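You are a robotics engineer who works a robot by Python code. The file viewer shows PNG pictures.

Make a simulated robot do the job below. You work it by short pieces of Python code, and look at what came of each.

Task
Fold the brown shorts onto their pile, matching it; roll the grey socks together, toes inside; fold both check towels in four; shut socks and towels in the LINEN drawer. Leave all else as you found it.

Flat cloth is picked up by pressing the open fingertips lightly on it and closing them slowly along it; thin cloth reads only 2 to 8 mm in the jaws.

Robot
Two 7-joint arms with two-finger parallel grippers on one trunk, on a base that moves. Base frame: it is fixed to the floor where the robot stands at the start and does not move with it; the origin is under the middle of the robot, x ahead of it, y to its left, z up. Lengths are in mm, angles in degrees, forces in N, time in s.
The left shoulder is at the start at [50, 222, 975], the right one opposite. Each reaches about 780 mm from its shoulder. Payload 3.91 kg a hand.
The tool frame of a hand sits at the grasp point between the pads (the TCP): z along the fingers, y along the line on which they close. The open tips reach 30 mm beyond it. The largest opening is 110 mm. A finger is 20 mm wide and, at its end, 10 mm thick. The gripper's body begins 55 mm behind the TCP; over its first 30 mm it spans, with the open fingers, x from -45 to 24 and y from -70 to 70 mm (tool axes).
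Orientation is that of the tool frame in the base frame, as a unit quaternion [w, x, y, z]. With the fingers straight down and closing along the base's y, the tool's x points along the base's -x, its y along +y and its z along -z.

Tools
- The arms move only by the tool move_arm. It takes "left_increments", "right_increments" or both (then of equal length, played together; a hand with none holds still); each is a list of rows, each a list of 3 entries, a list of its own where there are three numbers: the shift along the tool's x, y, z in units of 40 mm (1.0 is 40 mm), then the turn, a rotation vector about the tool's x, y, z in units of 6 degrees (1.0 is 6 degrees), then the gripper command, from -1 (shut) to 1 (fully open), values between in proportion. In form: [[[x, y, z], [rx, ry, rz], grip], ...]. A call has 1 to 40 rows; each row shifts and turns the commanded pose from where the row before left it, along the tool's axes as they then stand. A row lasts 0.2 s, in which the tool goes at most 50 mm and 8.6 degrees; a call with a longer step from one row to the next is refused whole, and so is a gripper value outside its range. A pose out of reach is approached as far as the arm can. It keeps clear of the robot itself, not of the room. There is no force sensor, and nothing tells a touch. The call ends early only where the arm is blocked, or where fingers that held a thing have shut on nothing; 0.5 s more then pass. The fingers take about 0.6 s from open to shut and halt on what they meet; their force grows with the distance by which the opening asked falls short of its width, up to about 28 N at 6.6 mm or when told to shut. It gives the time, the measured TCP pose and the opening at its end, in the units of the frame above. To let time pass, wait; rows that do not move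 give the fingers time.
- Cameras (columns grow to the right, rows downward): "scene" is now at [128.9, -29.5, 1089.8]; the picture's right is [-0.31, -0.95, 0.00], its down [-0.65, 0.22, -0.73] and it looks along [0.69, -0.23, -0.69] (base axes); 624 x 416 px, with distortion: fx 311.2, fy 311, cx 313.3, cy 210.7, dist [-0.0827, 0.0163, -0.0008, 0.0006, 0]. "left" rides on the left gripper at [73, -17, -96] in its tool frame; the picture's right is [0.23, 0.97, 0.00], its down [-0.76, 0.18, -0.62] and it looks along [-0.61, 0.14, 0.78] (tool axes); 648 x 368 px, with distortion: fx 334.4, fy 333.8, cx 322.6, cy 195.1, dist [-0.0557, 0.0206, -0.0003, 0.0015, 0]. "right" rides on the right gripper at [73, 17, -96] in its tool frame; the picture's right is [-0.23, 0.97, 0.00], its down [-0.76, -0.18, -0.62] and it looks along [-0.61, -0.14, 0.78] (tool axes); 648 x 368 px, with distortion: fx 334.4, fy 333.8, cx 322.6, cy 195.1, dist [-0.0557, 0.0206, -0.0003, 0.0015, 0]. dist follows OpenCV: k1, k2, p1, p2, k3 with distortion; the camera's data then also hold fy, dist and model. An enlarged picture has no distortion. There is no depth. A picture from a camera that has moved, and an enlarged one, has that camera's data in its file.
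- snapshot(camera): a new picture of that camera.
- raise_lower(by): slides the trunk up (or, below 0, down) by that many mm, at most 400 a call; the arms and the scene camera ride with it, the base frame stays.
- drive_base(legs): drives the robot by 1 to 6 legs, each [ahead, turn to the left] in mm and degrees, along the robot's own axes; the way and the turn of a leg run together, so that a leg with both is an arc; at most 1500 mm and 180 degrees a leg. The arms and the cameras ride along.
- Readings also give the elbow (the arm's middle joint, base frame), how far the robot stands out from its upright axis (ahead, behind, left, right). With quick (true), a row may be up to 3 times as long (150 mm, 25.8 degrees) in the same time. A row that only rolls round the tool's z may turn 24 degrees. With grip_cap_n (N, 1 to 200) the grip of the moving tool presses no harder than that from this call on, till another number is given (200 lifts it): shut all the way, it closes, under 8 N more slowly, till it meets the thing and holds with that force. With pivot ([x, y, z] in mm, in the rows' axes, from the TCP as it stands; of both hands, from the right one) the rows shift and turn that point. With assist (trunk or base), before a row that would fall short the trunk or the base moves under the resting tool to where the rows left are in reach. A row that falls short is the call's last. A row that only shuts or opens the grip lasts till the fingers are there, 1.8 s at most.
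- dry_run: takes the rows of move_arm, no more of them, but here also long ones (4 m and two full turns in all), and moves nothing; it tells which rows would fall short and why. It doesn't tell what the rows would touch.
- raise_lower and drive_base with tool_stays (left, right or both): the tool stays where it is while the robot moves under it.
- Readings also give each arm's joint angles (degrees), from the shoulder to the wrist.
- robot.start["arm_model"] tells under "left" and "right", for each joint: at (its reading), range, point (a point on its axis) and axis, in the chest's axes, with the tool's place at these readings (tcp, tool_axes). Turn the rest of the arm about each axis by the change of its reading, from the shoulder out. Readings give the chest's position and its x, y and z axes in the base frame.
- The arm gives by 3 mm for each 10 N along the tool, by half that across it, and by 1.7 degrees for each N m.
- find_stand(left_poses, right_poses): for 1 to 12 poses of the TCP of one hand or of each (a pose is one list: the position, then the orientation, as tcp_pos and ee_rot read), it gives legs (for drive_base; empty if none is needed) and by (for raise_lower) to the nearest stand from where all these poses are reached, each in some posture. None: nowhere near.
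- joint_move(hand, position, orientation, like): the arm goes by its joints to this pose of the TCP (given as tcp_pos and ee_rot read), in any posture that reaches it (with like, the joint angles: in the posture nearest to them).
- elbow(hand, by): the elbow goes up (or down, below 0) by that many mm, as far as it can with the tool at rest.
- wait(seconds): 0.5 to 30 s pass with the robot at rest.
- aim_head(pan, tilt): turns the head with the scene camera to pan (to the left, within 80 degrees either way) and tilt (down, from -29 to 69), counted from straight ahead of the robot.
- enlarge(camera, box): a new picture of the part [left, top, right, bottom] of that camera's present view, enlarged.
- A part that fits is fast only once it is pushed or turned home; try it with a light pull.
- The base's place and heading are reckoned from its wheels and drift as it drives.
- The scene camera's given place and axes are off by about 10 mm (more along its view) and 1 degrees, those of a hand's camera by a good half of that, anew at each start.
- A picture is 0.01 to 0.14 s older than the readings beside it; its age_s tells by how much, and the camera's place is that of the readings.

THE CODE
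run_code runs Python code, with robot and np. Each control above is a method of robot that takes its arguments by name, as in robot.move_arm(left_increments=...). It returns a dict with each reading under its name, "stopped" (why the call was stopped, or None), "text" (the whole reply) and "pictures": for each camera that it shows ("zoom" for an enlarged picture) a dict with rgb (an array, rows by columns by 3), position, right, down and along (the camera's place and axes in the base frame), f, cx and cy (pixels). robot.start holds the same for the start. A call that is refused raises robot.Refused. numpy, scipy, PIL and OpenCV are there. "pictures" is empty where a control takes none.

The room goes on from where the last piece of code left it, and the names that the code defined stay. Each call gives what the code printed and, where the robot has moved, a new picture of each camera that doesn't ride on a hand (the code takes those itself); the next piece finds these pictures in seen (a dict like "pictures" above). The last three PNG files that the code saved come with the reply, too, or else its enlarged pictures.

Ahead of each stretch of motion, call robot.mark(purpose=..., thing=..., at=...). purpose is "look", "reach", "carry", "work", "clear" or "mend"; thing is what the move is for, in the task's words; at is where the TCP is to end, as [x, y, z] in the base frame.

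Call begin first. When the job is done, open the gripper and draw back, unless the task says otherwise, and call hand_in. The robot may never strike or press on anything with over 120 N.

Request:
begin()

```text
The code runs in /workdir/runs/start0.
time_s: 0.0
left_tcp_pos: [395.8, 79.2, 882.4]
left_ee_rot: [0.0, 0.0, 1.0, 0.0]
left_width: 109.9
left_joint angles: [108.8, 29.8, -93.7, 105.5, -72.8, 91.2, -104.7]
left_elbow: [304.0, 353.0, 1060.0]
right_tcp_pos: [366.0, -295.1, 862.2]
right_ee_rot: [0.0, 0.0, 1.0, 0.001]
right_width: 109.9
right_joint angles: [-20.4, 132.5, 17.6, 118.6, -57.0, 65.6, -144.3]
right_elbow: [140.0, -438.0, 1161.0]
trunk travel left (down, up): [-217.0, 265.0]
robot x, y, heading: [-1.7, 0.2, -0.0]
stands out: [440.0, 290.0, 410.0, 510.0]
chest position: [-0.0, -0.0, 975.1]
chest axes: [[1.0, 0.0, 0.0], [0.0, 1.0, 0.0], [0.0, 0.0, 1.0]]
head pan, tilt: [-18.3, 43.2]
at 0 s; pictures: scene
```

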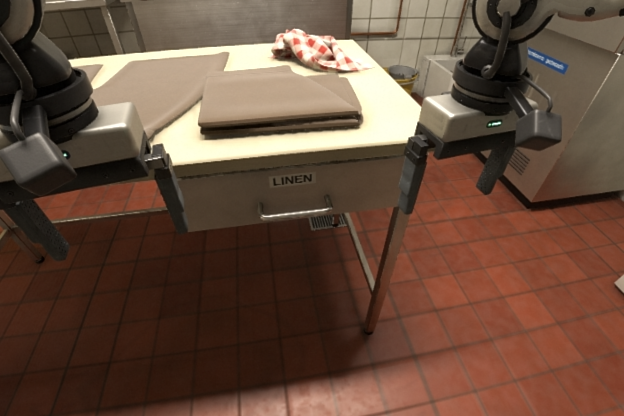

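```python
import json
from PIL import Image
for k,v in robot.start.items():
    if k in('pictures',): 
        for c,p in v.items(): print(c,{a:(b if a!='rgb' else b.shape) for a,b in p.items()})
    else: print(k,v)
for c in ['left','right']:
    r=robot.snapshot(camera=c)
    p=r['pictures'][c]
    Image.fromarray(p['rgb']).save(f'{c}0.png')
    print({a:(b if a!='rgb' else b.shape) for a,b in p.items()})
```

```text
stopped None
text time_s: 0.0
left_tcp_pos: [395.8, 79.2, 882.4]
left_ee_rot: [0.0, 0.0, 1.0, 0.0]
left_width: 109.9
left_joint angles: [108.8, 29.8, -93.7, 105.5, -72.8, 91.2, -104.7]
left_elbow: [304.0, 353.0, 1060.0]
right_tcp_pos: [366.0, -295.1, 862.2]
right_ee_rot: [0.0, 0.0, 1.0, 0.001]
right_width: 109.9
right_joint angles: [-20.4, 132.5, 17.6, 118.6, -57.0, 65.6, -144.3]
right_elbow: [140.0, -438.0, 1161.0]
trunk travel left (down, up): [-217.0, 265.0]
robot x, y, heading: [-1.7, 0.2, -0.0]
stands out: [440.0, 290.0, 410.0, 510.0]
chest position: [-0.0, -0.0, 975.1]
chest axes: [[1.0, 0.0, 0.0], [0.0, 1.0, 0.0], [0.0, 0.0, 1.0]]
head pan, tilt: [-18.3, 43.2]
time_s 0.0
left_tcp_pos [395.8, 79.2, 882.4]
left_ee_rot [0.0, 0.0, 1.0, 0.0]
left_width 109.9
left_joint angles [108.8, 29.8, -93.7, 105.5, -72.8, 91.2, -104.7]
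left_elbow [304.0, 353.0, 1060.0]
right_tcp_pos [366.0, -295.1, 862.2]
right_ee_rot [0.0, 0.0, 1.0, 0.001]
right_width 109.9
right_joint angles [-20.4, 132.5, 17.6, 118.6, -57.0, 65.6, -144.3]
right_elbow [140.0, -438.0, 1161.0]
trunk travel left (down, up) [-217.0, 265.0]
robot x, y, heading [-1.7, 0.2, -0.0]
stands out [440.0, 290.0, 410.0, 510.0]
chest position [-0.0, -0.0, 975.1]
chest axes [[1.0, 0.0, 0.0], [0.0, 1.0, 0.0], [0.0, 0.0, 1.0]]
head pan, tilt [-18.3, 43.2]
scene {'position': array([ 128.9,  -29.5, 1089.8]), 'right': array([-0.3147, -0.9492,  0.    ]), 'down': array([-0.6503,  0.2156, -0.7285]), 'along': array([ 0.6914, -0.2293, -0.6851]), 'f': 311.2, 'cx': 313.3, 'cy': 210.7, 'fy': 311.0, 'dist': array([-0.0827,  0.0163, -0.0008,  0.0006,  0.    ]), 'model': 'radial', 'age_s': 0.023, 'rgb': (416, 624, 3)}
right {'position': array([ 293.3, -278.6,  957.9]), 'right': array([0.2265, 0.974 , 0.002 ]), 'down': array([ 0.7616, -0.1784,  0.6229]), 'along': array([ 0.6071, -0.1396, -0.7823]), 'f': 334.4, 'cx': 322.6, 'cy': 195.1, 'fy': 333.8, 'dist': array([-0.0557,  0.0206, -0.0003,  0.0015,  0.    ]), 'model': 'radial', 'age_s': 0.024, 'rgb': (368, 648, 3)}
left {'position': array([323.6,  62.8, 978.2]), 'right': array([-2.282e-01,  9.736e-01,  5.000e-04]), 'down': array([0.7616, 0.1782, 0.6231]), 'along': array([ 0.6066,  0.1426, -0.7821]), 'f': 334.4, 'cx': 322.6, 'cy': 195.1, 'fy': 333.8, 'dist': array([-0.0557,  0.0206, -0.0003,  0.0015,  0.    ]), 'model': 'radial', 'age_s': 0.051, 'rgb': (368, 648, 3)}
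arm_model {'left': {'at': [108.83, 29.81, -93.7, 105.46, -72.76, 91.16, -104.66], 'range': [[-66.0, 170.0], [-23.0, 147.0], [-147.0, 147.0], [2.0, 144.0], [-164.0, 164.0], [-115.0, 115.0], [-172.0, 172.0]], 'point': [[50.0, 157.8, 0.0], [50.0, 222.2, 0.0], [123.3, 266.6, 25.0], [304.2, 352.9, 85.3], [346.0, 268.7, 93.2], [395.7, 79.3, 97.3], [395.7, 79.3, 42.3]], 'axis': [[0.0, -1.0, 0.0], [-0.3228, 0.0, 0.9465], [-0.8213, -0.4971, -0.2801], [0.2918, 0.056, -0.9549], [-0.2537, 0.9671, -0.0208], [0.9673, 0.2537, 0.0001], [-0.0002, 0.0005, 1.0]], 'slides': [False, False, False, False, False, False, False], 'tcp': [395.8, 79.2, -92.7], 'tool_axes': [[-1.0, -0.0006, -0.0002], [-0.0006, 1.0, -0.0005], [0.0002, -0.0005, -1.0]]}, 'right': {'at': [-20.42, 132.48, 17.56, 118.65, -56.99, 65.6, -144.27], 'range': [[-66.0, 170.0], [-23.0, 147.0], [-147.0, 147.0], [2.0, 144.0], [-164.0, 164.0], [-115.0, 115.0], [-172.0, 172.0]], 'point': [[50.0, -157.8, 0.0], [50.0, -222.2, 0.0], [71.0, -288.1, 56.5], [139.5, -437.7, 185.9], [221.1, -399.6, 157.8], [365.9, -295.3, 77.1], [365.9, -295.3, 22.1]], 'axis': [[0.0, -1.0, 0.0], [-0.9372, 0.0, 0.3488], [0.2356, -0.7376, 0.6329], [-0.0375, 0.6438, 0.7643], [0.7393, 0.5325, -0.4122], [-0.5842, 0.8116, 0.0005], [0.0005, 0.001, -1.0]], 'slides': [False, False, False, False, False, False, False], 'tcp': [366.0, -295.1, -112.9], 'tool_axes': [[-1.0, -0.0004, -0.0005], [-0.0004, 1.0, 0.001], [0.0005, 0.001, -1.0]]}}
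{'position': array([323.6,  62.8, 978.2]), 'right': array([-2.282e-01,  9.736e-01,  5.000e-04]), 'down': array([0.7616, 0.1782, 0.6231]), 'along': array([ 0.6066,  0.1426, -0.7821]), 'f': 334.4, 'cx': 322.6, 'cy': 195.1, 'fy': 333.8, 'dist': array([-0.0557,  0.0206, -0.0003,  0.0015,  0.    ]), 'model': 'radial', 'age_s': 0.051, 'rgb': (368, 648, 3)}
{'position': array([ 293.3, -278.6,  957.9]), 'right': array([0.2265, 0.974 , 0.002 ]), 'down': array([ 0.7616, -0.1784,  0.6229]), 'along': array([ 0.6071, -0.1396, -0.7823]), 'f': 334.4, 'cx': 322.6, 'cy': 195.1, 'fy': 333.8, 'dist': array([-0.0557,  0.0206, -0.0003,  0.0015,  0.    ]), 'model': 'radial', 'age_s': 0.024, 'rgb': (368, 648, 3)}
at 0 s; pictures: left0.png, right0.png
```

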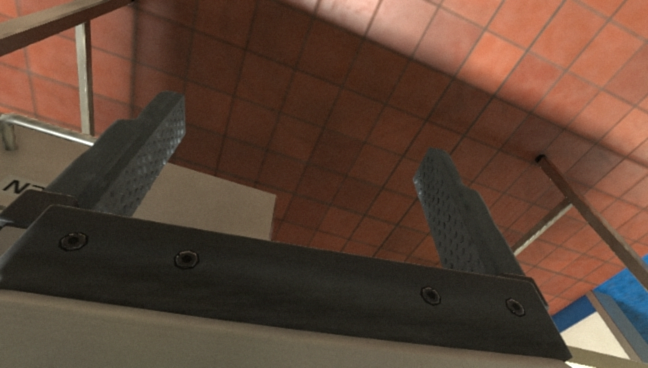

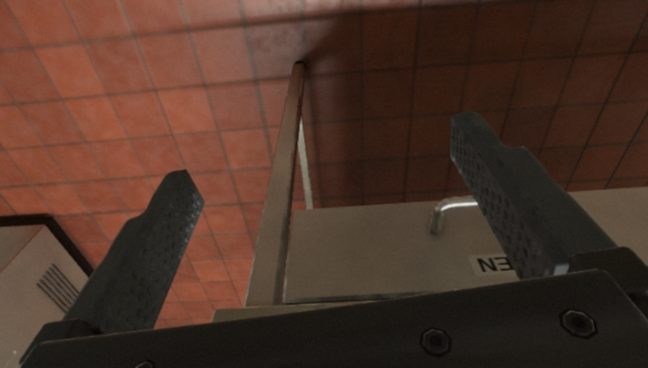

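```python
import cv2, numpy as np
from scipy.spatial.transform import Rotation as Rot
np.set_printoptions(precision=1,suppress=True,linewidth=160)
def ray(p,u,v):
    if 'dist' in p and p.get('dist') is not None and np.any(p['dist']):
        K=np.array([[p['f'],0,p['cx']],[0,p.get('fy',p['f']),p['cy']],[0,0,1]])
        x,y=cv2.undistortPointsIter(np.array([[[u,v]]],float),K,np.array(p['dist'],float),None,None,(3,50,1e-9))[0,0]
    else:
        x,y=(u-p['cx'])/p['f'],(v-p['cy'])/p.get('fy',p['f'])
    d=np.array(p['right'])*x+np.array(p['down'])*y+np.array(p['along'])
    return np.array(p['position'],float),d/np.linalg.norm(d)
def onz(p,u,v,z):
    o,d=ray(p,u,v); return o+d*(z-o[2])/d[2]
def onx(p,u,v,x):
    o,d=ray(p,u,v); return o+d*(x-o[0])/d[0]
def proj(p,P):
    P=np.atleast_2d(np.array(P,float))-np.array(p['position'])
    c=np.stack([P@np.array(p['right']),P@np.array(p['down']),P@np.array(p['along'])],1)
    x=c[:,0]/c[:,2];y=c[:,1]/c[:,2]
    if 'dist' in p and p.get('dist') is not None:
        k1,k2,p1,p2,k3=p['dist'];r2=x*x+y*y;s=1+k1*r2+k2*r2*r2+k3*r2**3
        x,y=x*s+2*p1*x*y+p2*(r2+2*x*x),y*s+p1*(r2+2*y*y)+2*p2*x*y
    return np.stack([p['f']*x+p['cx'],p.get('fy',p['f'])*y+p['cy']],1)
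def tri(*obs):
    A=np.zeros((3,3));b=np.zeros(3);rs=[]
    for p,u,v in obs:
        o,d=ray(p,u,v);M=np.eye(3)-np.outer(d,d);A+=M;b+=M@o;rs.append((o,M))
    X=np.linalg.solve(A,b)
    return X,[round(float(np.linalg.norm(M@(X-o))),1) for o,M in rs]
def save(p,n,s=1):
    im=Image.fromarray(p['rgb'])
    if s!=1: im=im.resize((int(im.width*s),int(im.height*s)),Image.LANCZOS)
    im.save(n)
S0=robot.start['pictures']['scene'];R0=robot.start['pictures']['right'];L0=robot.start['pictures']['left']
print(onz(S0,369,333,0),onz(R0,300,63,0))
print(tri((S0,316,173),(R0,470,276)))
print(tri((S0,329,197),(R0,435,232)))
z=robot.enlarge(camera='scene',box=[150,10,450,240])['pictures']['zoom'];Z0=z
print({a:(b if a!='rgb' else b.shape) for a,b in z.items()})
save(z,'z.png')
```

```text
[ 546.7 -381.8    0. ] [ 560.5 -404.1    0. ]
(array([ 600.2, -190.6,  733. ]), [7.6, 7.6])
(array([ 584.9, -213.1,  677.2]), [7.6, 7.6])
{'position': array([ 128.9,  -29.5, 1089.8]), 'right': array([-0.3, -0.9,  0. ]), 'down': array([-0.7,  0.2, -0.7]), 'along': array([ 0.7, -0.2, -0.7]), 'f': 531.9, 'cx': 337.0, 'cy': 362.4, 'age_s': 0.023, 'rgb': (414, 624, 3)}
at 0 s; pictures: z.png
```

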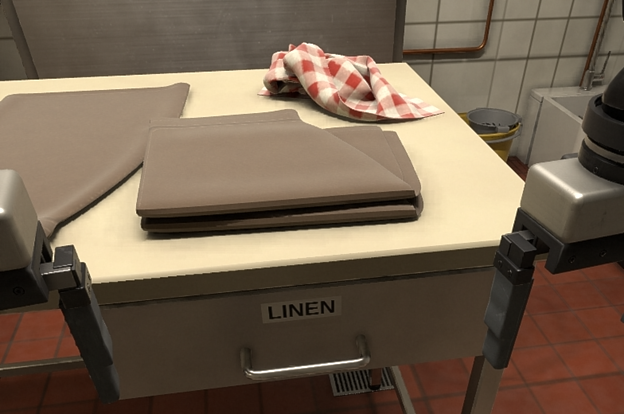

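```python
robot.mark(purpose="look",thing="the table with shorts, socks and towels",at=[396,79,1132])
r=robot.raise_lower(by=250)
S1=robot.snapshot(camera='scene')['pictures']['scene']
save(S1,'s1.png',2)
r=robot.aim_head(pan=25,tilt=42)
print(r['text'])
S2=robot.snapshot(camera='scene')['pictures']['scene']
save(S2,'s2.png',2)
L1=robot.snapshot(camera='left')['pictures']['left'];R1=robot.snapshot(camera='right')['pictures']['right']
```

```text
time_s: 5.1
left_tcp_pos: [395.8, 79.0, 1131.9]
left_ee_rot: [0.0, 0.0, 1.0, -0.001]
left_width: 109.9
left_joint angles: [108.9, 29.8, -93.8, 105.5, -72.7, 91.0, -104.7]
left_elbow: [304.0, 353.0, 1311.0]
right_tcp_pos: [365.9, -294.9, 1111.8]
right_ee_rot: [0.0, 0.0, 1.0, 0.001]
right_width: 109.9
right_joint angles: [-20.5, 132.4, 17.6, 118.7, -57.1, 65.6, -144.2]
right_elbow: [140.0, -438.0, 1411.0]
trunk travel left (down, up): [-467.0, 15.0]
robot x, y, heading: [-1.7, 0.2, -0.0]
stands out: [440.0, 290.0, 410.0, 510.0]
chest position: [0.0, -0.0, 1225.0]
chest axes: [[1.0, 0.0, 0.0], [0.0, 1.0, 0.0], [0.0, 0.0, 1.0]]
head pan, tilt: [24.9, 42.1]
at 5 s; pictures: scene, s1.png, s2.png
```

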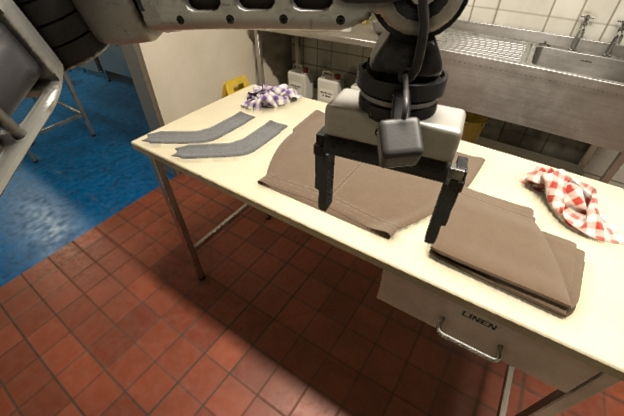

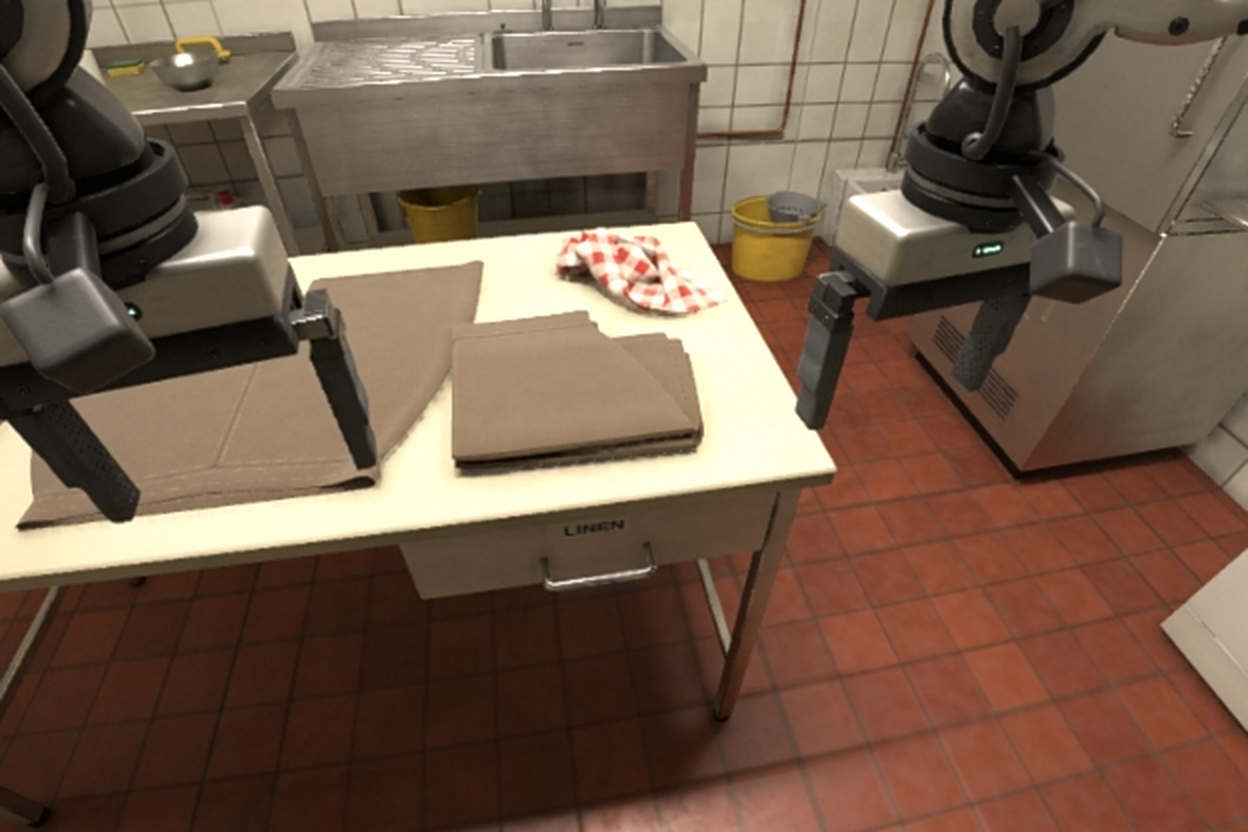

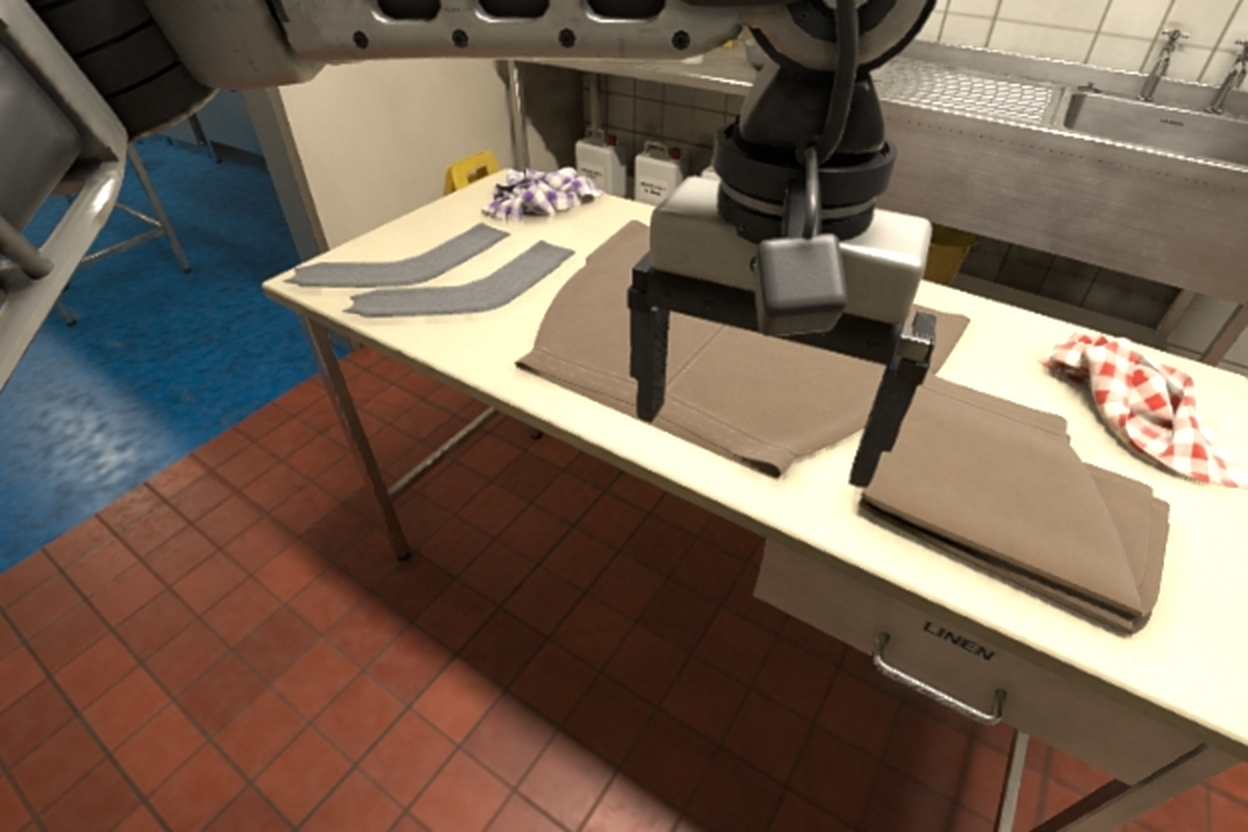

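```python
def zoom(box,cam='scene',n=None):
    z=robot.enlarge(camera=cam,box=box)['pictures']['zoom']
    if n: save(z,n,2)
    return z
Z1=zoom([410,150,624,330],n='a.png')
Z2=zoom([120,70,330,190],n='b.png')
im=np.vstack([L1['rgb'][::-1,::-1],R1['rgb'][::-1,::-1]]);Image.fromarray(im).resize((1296,1472),Image.LANCZOS).save('c.png')
print(tri((S0,351,40),(S1,695/2,223/2)))
print(tri((S0,228,52),(S1,483/2,261/2),(S2,969/2,318/2)))
print(tri((S0,200,124),(S1,455/2,460/2),(S2,864/2,495/2)))
print(tri((S0,329,197),(S1,647/2,545/2),(S2,1001/2,693/2)))
print(tri((S0,260,204),(S1,543/2,561/2),(S2,884/2,638/2)))
```

```text
(array([1130.8, -493.6,  818.6]), [3.0, 3.0])
(array([1071.1,  -95.8,  836.4]), [3.8, 3.4, 5.2])
(array([611.7,  -1.1, 858.7]), [2.1, 3.7, 4.5])
(array([ 542.7, -198.2,  708.6]), [2.0, 5.9, 5.4])
(array([550.9, -70.3, 720.3]), [2.4, 5.7, 5.4])
at 5 s; pictures: a.png, b.png, c.png
```

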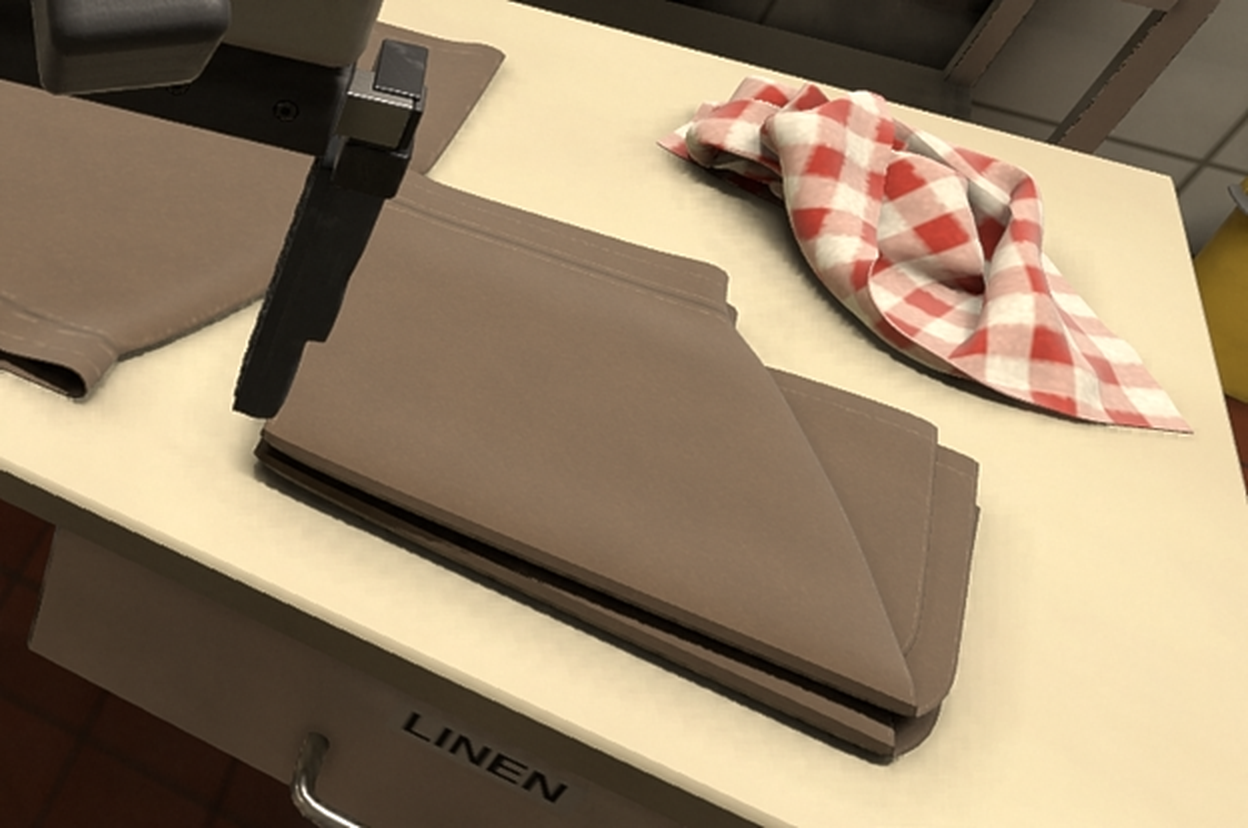

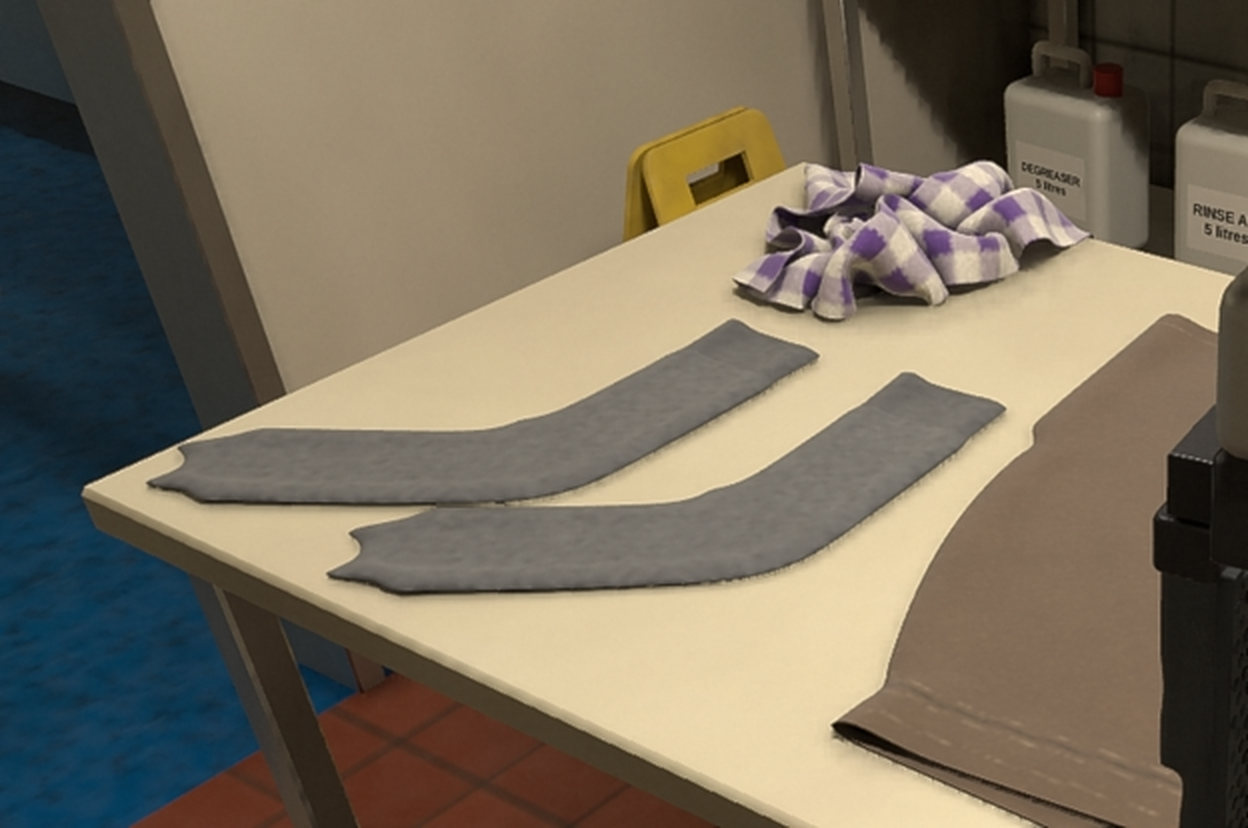

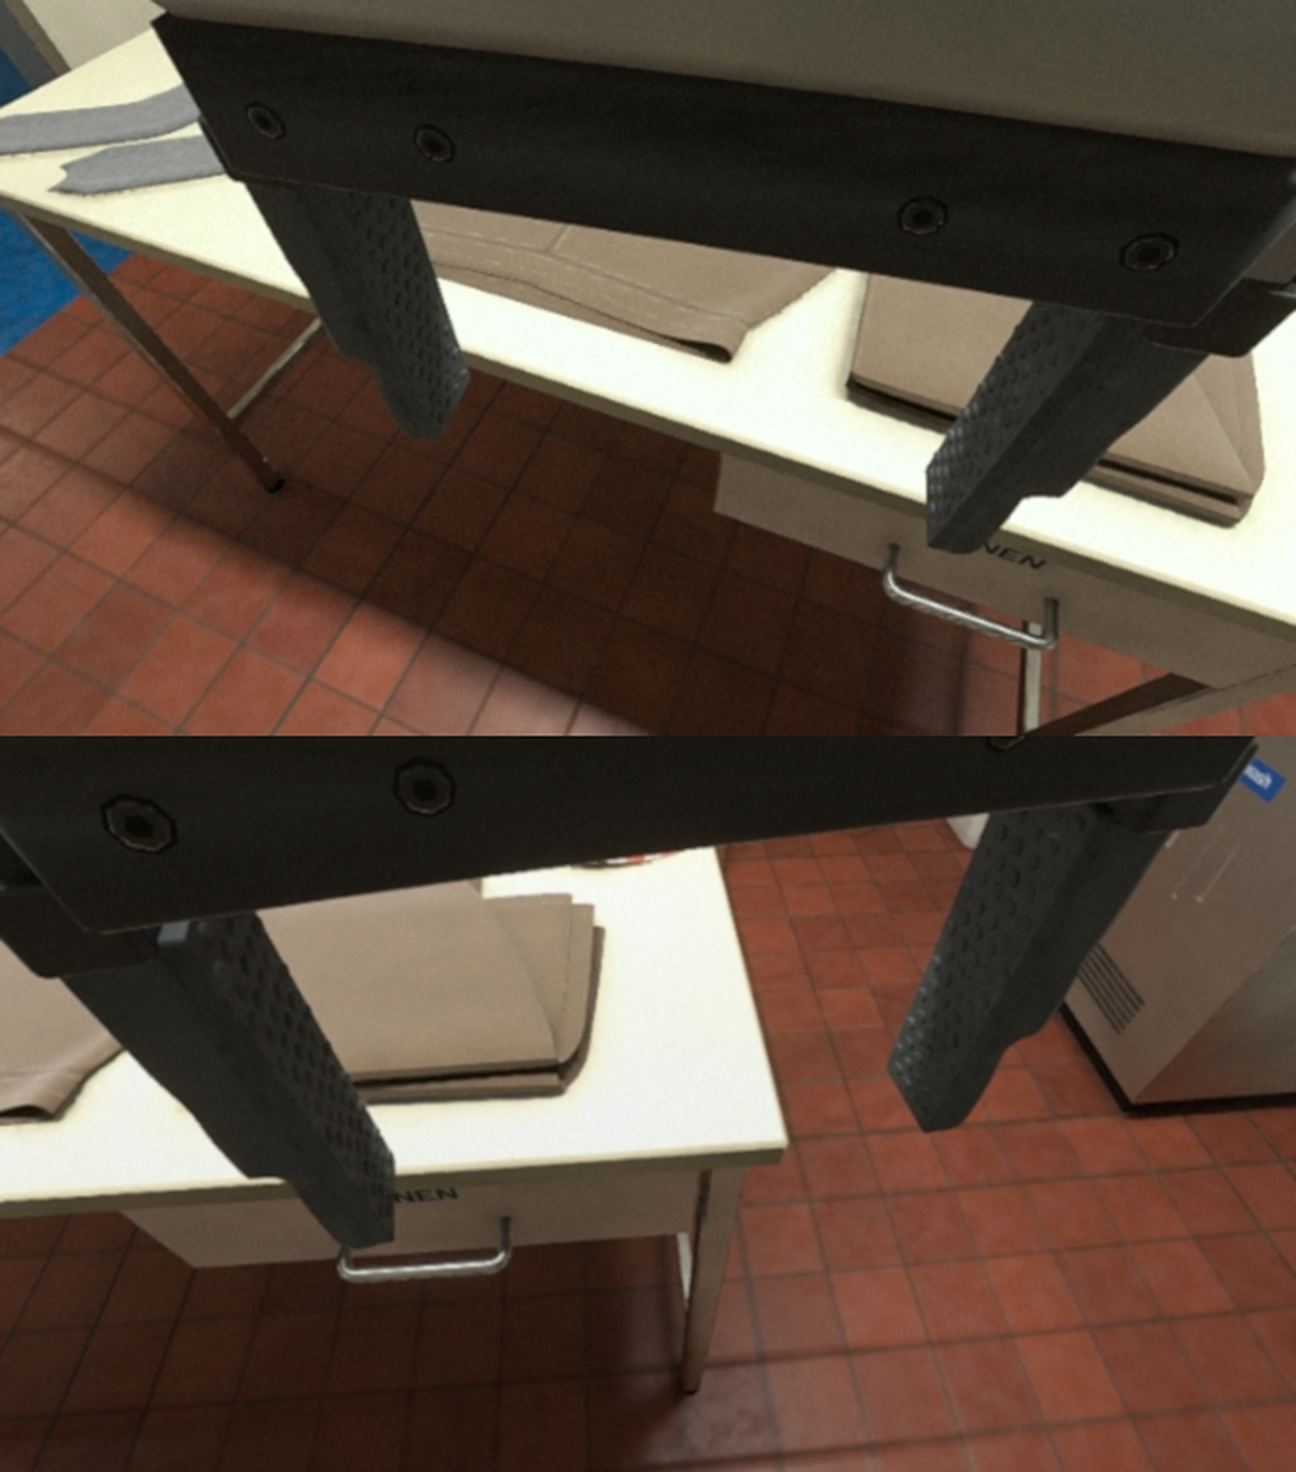

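```python
from PIL import ImageDraw
def ortho(p,z,xr,yr,s=1.0,grid=100,n=None,pts=None):
    # picture: up = +x, left = +y
    xs=np.arange(xr[1],xr[0],-1/s);ys=np.arange(yr[1],yr[0],-1/s)
    X,Y=np.meshgrid(xs,ys,indexing='ij')
    P=np.stack([X.ravel(),Y.ravel(),np.full(X.size,z)],1)
    uv=proj(p,P).astype(np.float32)
    dep=(P-p['position'])@p['along']
    lat=np.hypot((P-p['position'])@p['right'],(P-p['position'])@p['down'])
    uv[(dep<=0)|(lat>1.6*dep)]=-10
    im=cv2.remap(p['rgb'],uv[:,0].reshape(X.shape),uv[:,1].reshape(X.shape),cv2.INTER_CUBIC)
    im=Image.fromarray(im)
    if grid:
        d=ImageDraw.Draw(im,'RGBA')
        for x in range(int(np.ceil(xr[0]/grid))*grid,int(xr[1]),grid):
            v=(xr[1]-x)*s;d.line([(0,v),(im.width,v)],fill=(0,120,255,90));d.text((2,v-11),str(x),fill=(0,0,255,255))
        for y in range(int(np.ceil(yr[0]/grid))*grid,int(yr[1]),grid):
            u=(yr[1]-y)*s;d.line([(u,0),(u,im.height)],fill=(0,120,255,90));d.text((u+2,2),str(y),fill=(0,0,255,255))
        for q in (pts or []):
            u=(yr[1]-q[1])*s;v=(xr[1]-q[0])*s;d.ellipse([u-3,v-3,u+3,v+3],outline=(0,255,0,255))
    if n: im.save(n)
    return im
def fl(u,v): return 647-u/2,367-v/2
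print(tri((S1,835/2,469/2),(R1,*fl(788,1143-736))))
print(tri((S1,455/2,460/2),(S2,864/2,495/2),(L1,*fl(850,373))))
print(tri((S1,378/2,484/2),(S2,781/2,477/2),(L1,*fl(731,362)),(R1,*fl(52,1121-736))))
print(tri((S1,647/2,545/2),(L1,*fl(1052,602)),(R1,*fl(506,1220-736))))
print(tri((Z1,1172/2,177/2),(S1,695/2,223/2),(Z0,407,63)))
print(onz(S1,722/2,716/2,0),onz(R1,*fl(690,1390-736),0),onz(S2,404/2,556/2,0),onz(L1,*fl(276,487),0))
a=ortho(S1,830,(400,1300),(-600,1200),0.8);b=ortho(S2,830,(400,1300),(-600,1200),0.8)
Image.fromarray(np.vstack([np.array(a),np.array(b)])).save('a.png')
```

```text
(array([ 560.3, -458.1,  743.7]), [1.4, 1.4])
(array([590.4,  -2.7, 884.2]), [3.2, 3.7, 5.1])
(array([641.7,  81. , 821.9]), [10.4, 4.8, 10.7, 9.7])
(array([ 565.7, -212.2,  686.2]), [11.2, 9.0, 10.4])
(array([1112.5, -492.3,  825. ]), [5.8, 3.9, 2.7])
[ 551.7 -382.5    0. ] [ 557.3 -409.     0. ] [747.1 973.3   0. ] [740.5 937.7   0. ]
at 5 s; pictures: a.png
```

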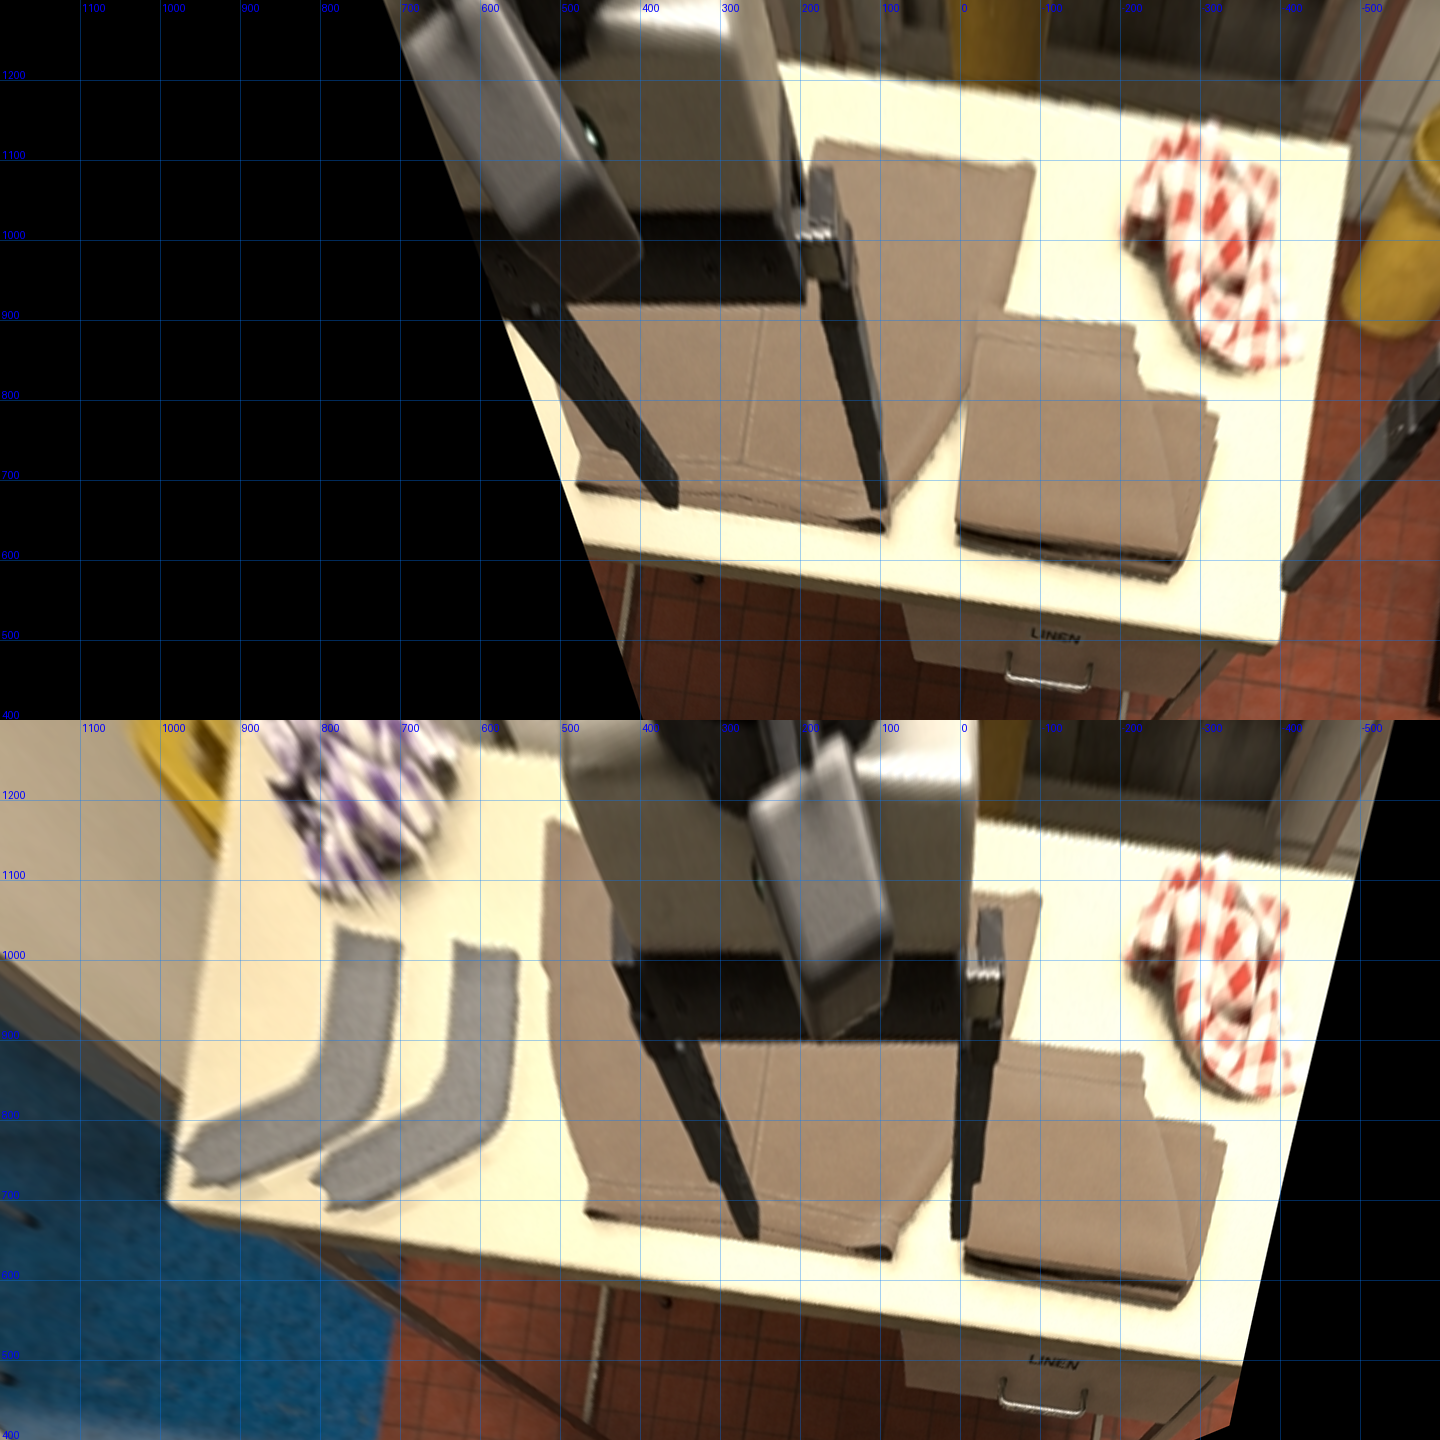

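```python
ZL=zoom([290,110,480,260],n='b.png')
robot.mark(purpose="look",thing="room between my trunk and the table",at=[396,79,1132])
r=robot.aim_head(pan=0,tilt=68)
S3=robot.snapshot(camera='scene')['pictures']['scene']
print({a:(b if a!='rgb' else b.shape) for a,b in S3.items()})
save(S3,'a.png',2)
```

```text
{'position': array([ 102.6,    0.1, 1305.5]), 'right': array([ 0., -1.,  0.]), 'down': array([-0.9, -0. , -0.4]), 'along': array([ 0.4,  0. , -0.9]), 'f': 311.2, 'cx': 313.3, 'cy': 210.7, 'fy': 311.0, 'dist': array([-0.1,  0. , -0. ,  0. ,  0. ]), 'model': 'radial', 'age_s': 0.052, 'rgb': (416, 624, 3)}
at 6 s; pictures: scene, b.png, a.png
```

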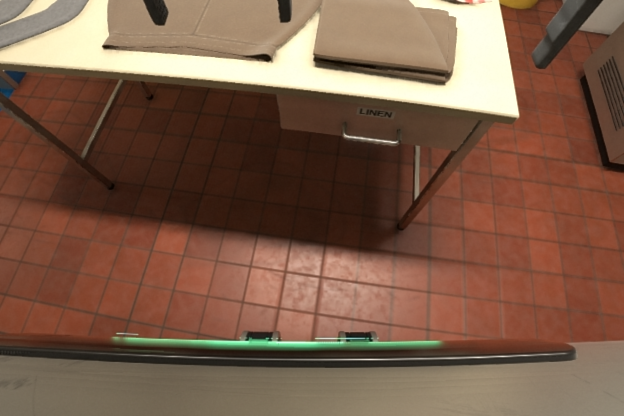

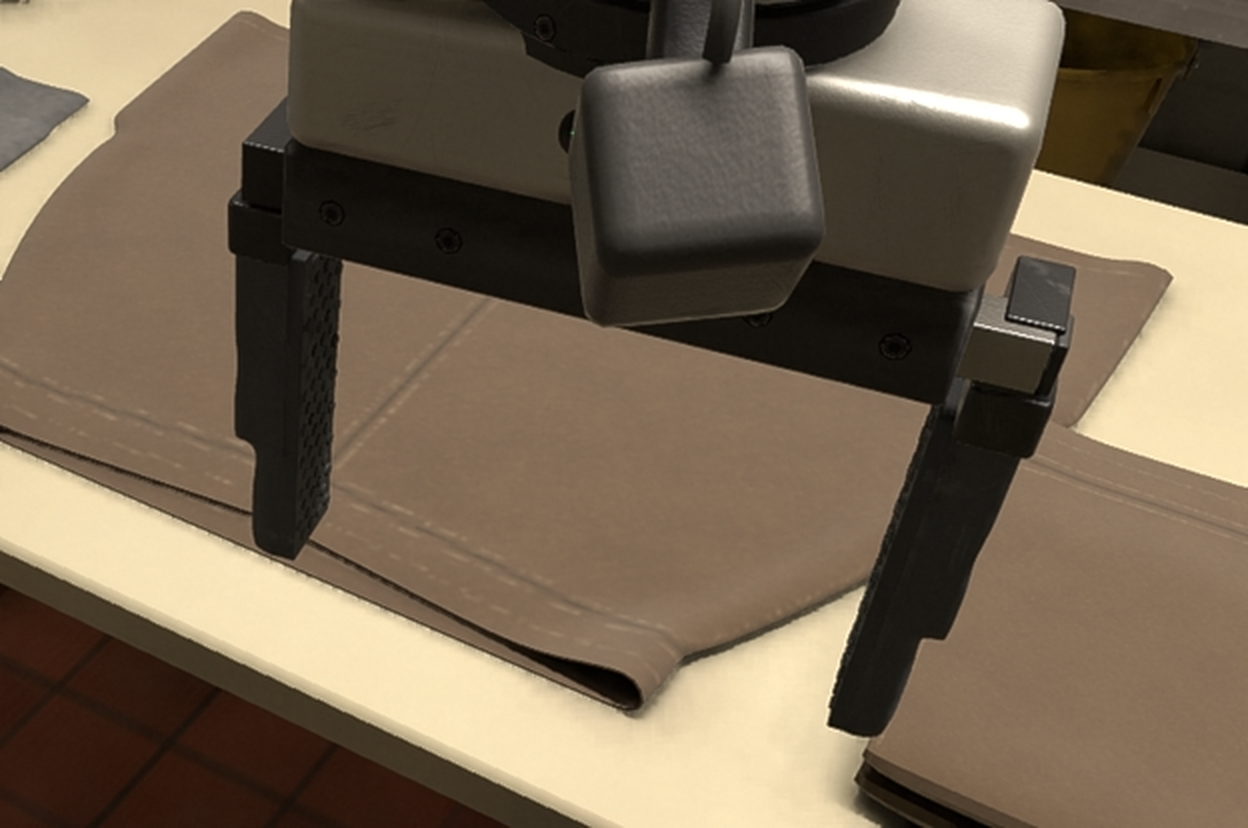

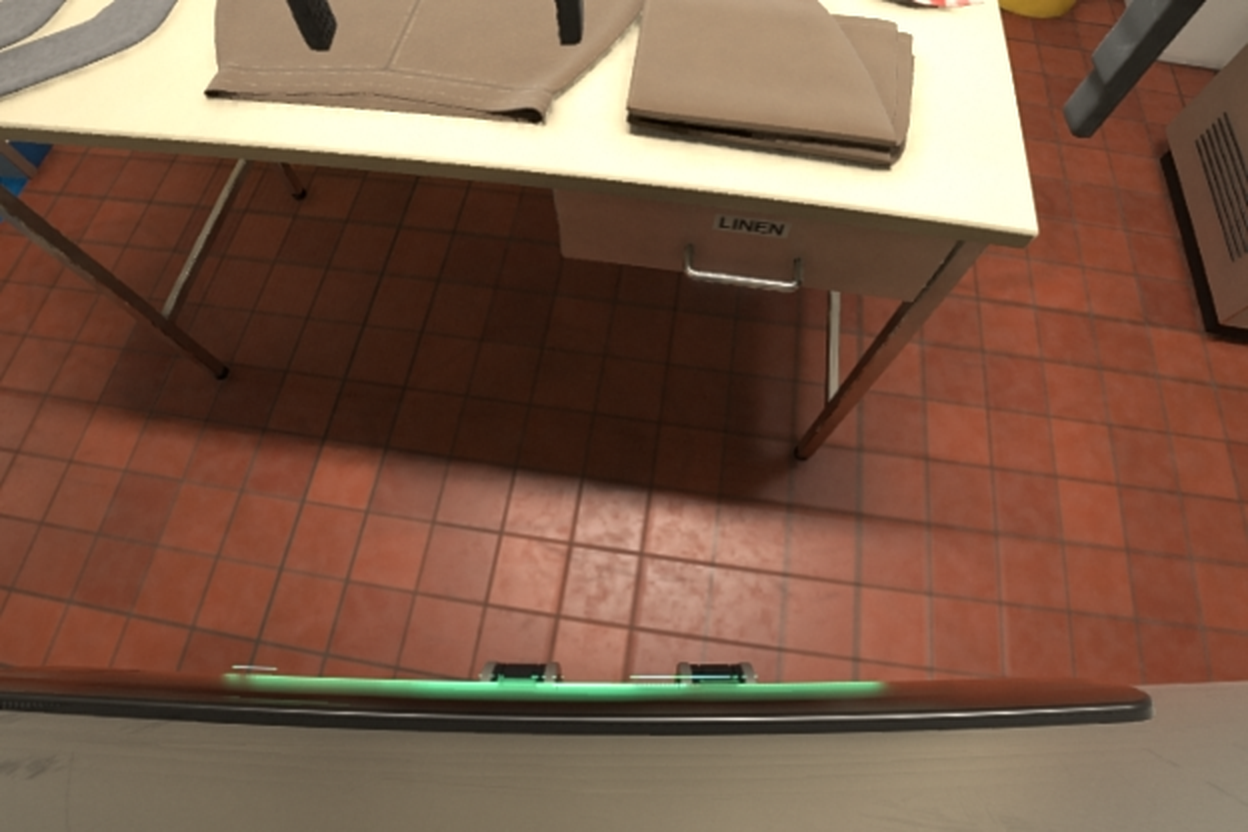

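```python
cur=r
def pose(h,r=None):
    r=r or cur
    q=r[h+'_ee_rot'];return np.array(r[h+'_tcp_pos'],float),Rot.from_quat([q[1],q[2],q[3],q[0]]).as_matrix()
def finger_pts(h,r=None,w=None):
    P,R=pose(h,r);w=(r or cur)[h+'_width'] if w is None else w
    return [P+R@np.array([x,s*(w/2+t),30]) for s in(1,-1) for x in(10,-10) for t in(0,10)]
def mark_pts(p,pts,s=1):
    im=Image.fromarray(p['rgb']).resize((int(p['rgb'].shape[1]*s),int(p['rgb'].shape[0]*s)),Image.LANCZOS);d=ImageDraw.Draw(im)
    for u,v in proj(p,pts):
        u=(u+.5)*s;v=(v+.5)*s;d.ellipse([u-2,v-2,u+2,v+2],fill=(0,255,0))
    return im
ZF={}
ims=[]
for cam,box in[('left',[110,60,250,170]),('left',[380,120,520,230]),('right',[120,140,260,250]),('right',[420,85,560,195])]:
    z=zoom(box,cam);ZF[(cam,box[0])]=z;ims.append(np.array(mark_pts(z,finger_pts(cam))));print(z['rgb'].shape)
Image.fromarray(np.vstack([np.hstack(ims[:2]),np.hstack(ims[2:])])).save('a.png')
ims=[]
for box in[[130,0,190,40],[255,0,315,40],[510,40,570,80],[490,95,550,135]]:
    z=zoom(box);ZF[('scene',box[0])]=z;ims.append(np.array(mark_pts(z,finger_pts('left')+finger_pts('right'))));print(z['rgb'].shape)
Image.fromarray(np.vstack([np.hstack(ims[:2]),np.hstack(ims[2:])])).save('b.png')
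```

```text
(372, 648, 3)
(372, 648, 3)
(372, 648, 3)
(372, 648, 3)
(414, 624, 3)
(414, 624, 3)
(414, 624, 3)
(414, 624, 3)
at 6 s; pictures: a.png, b.png
```

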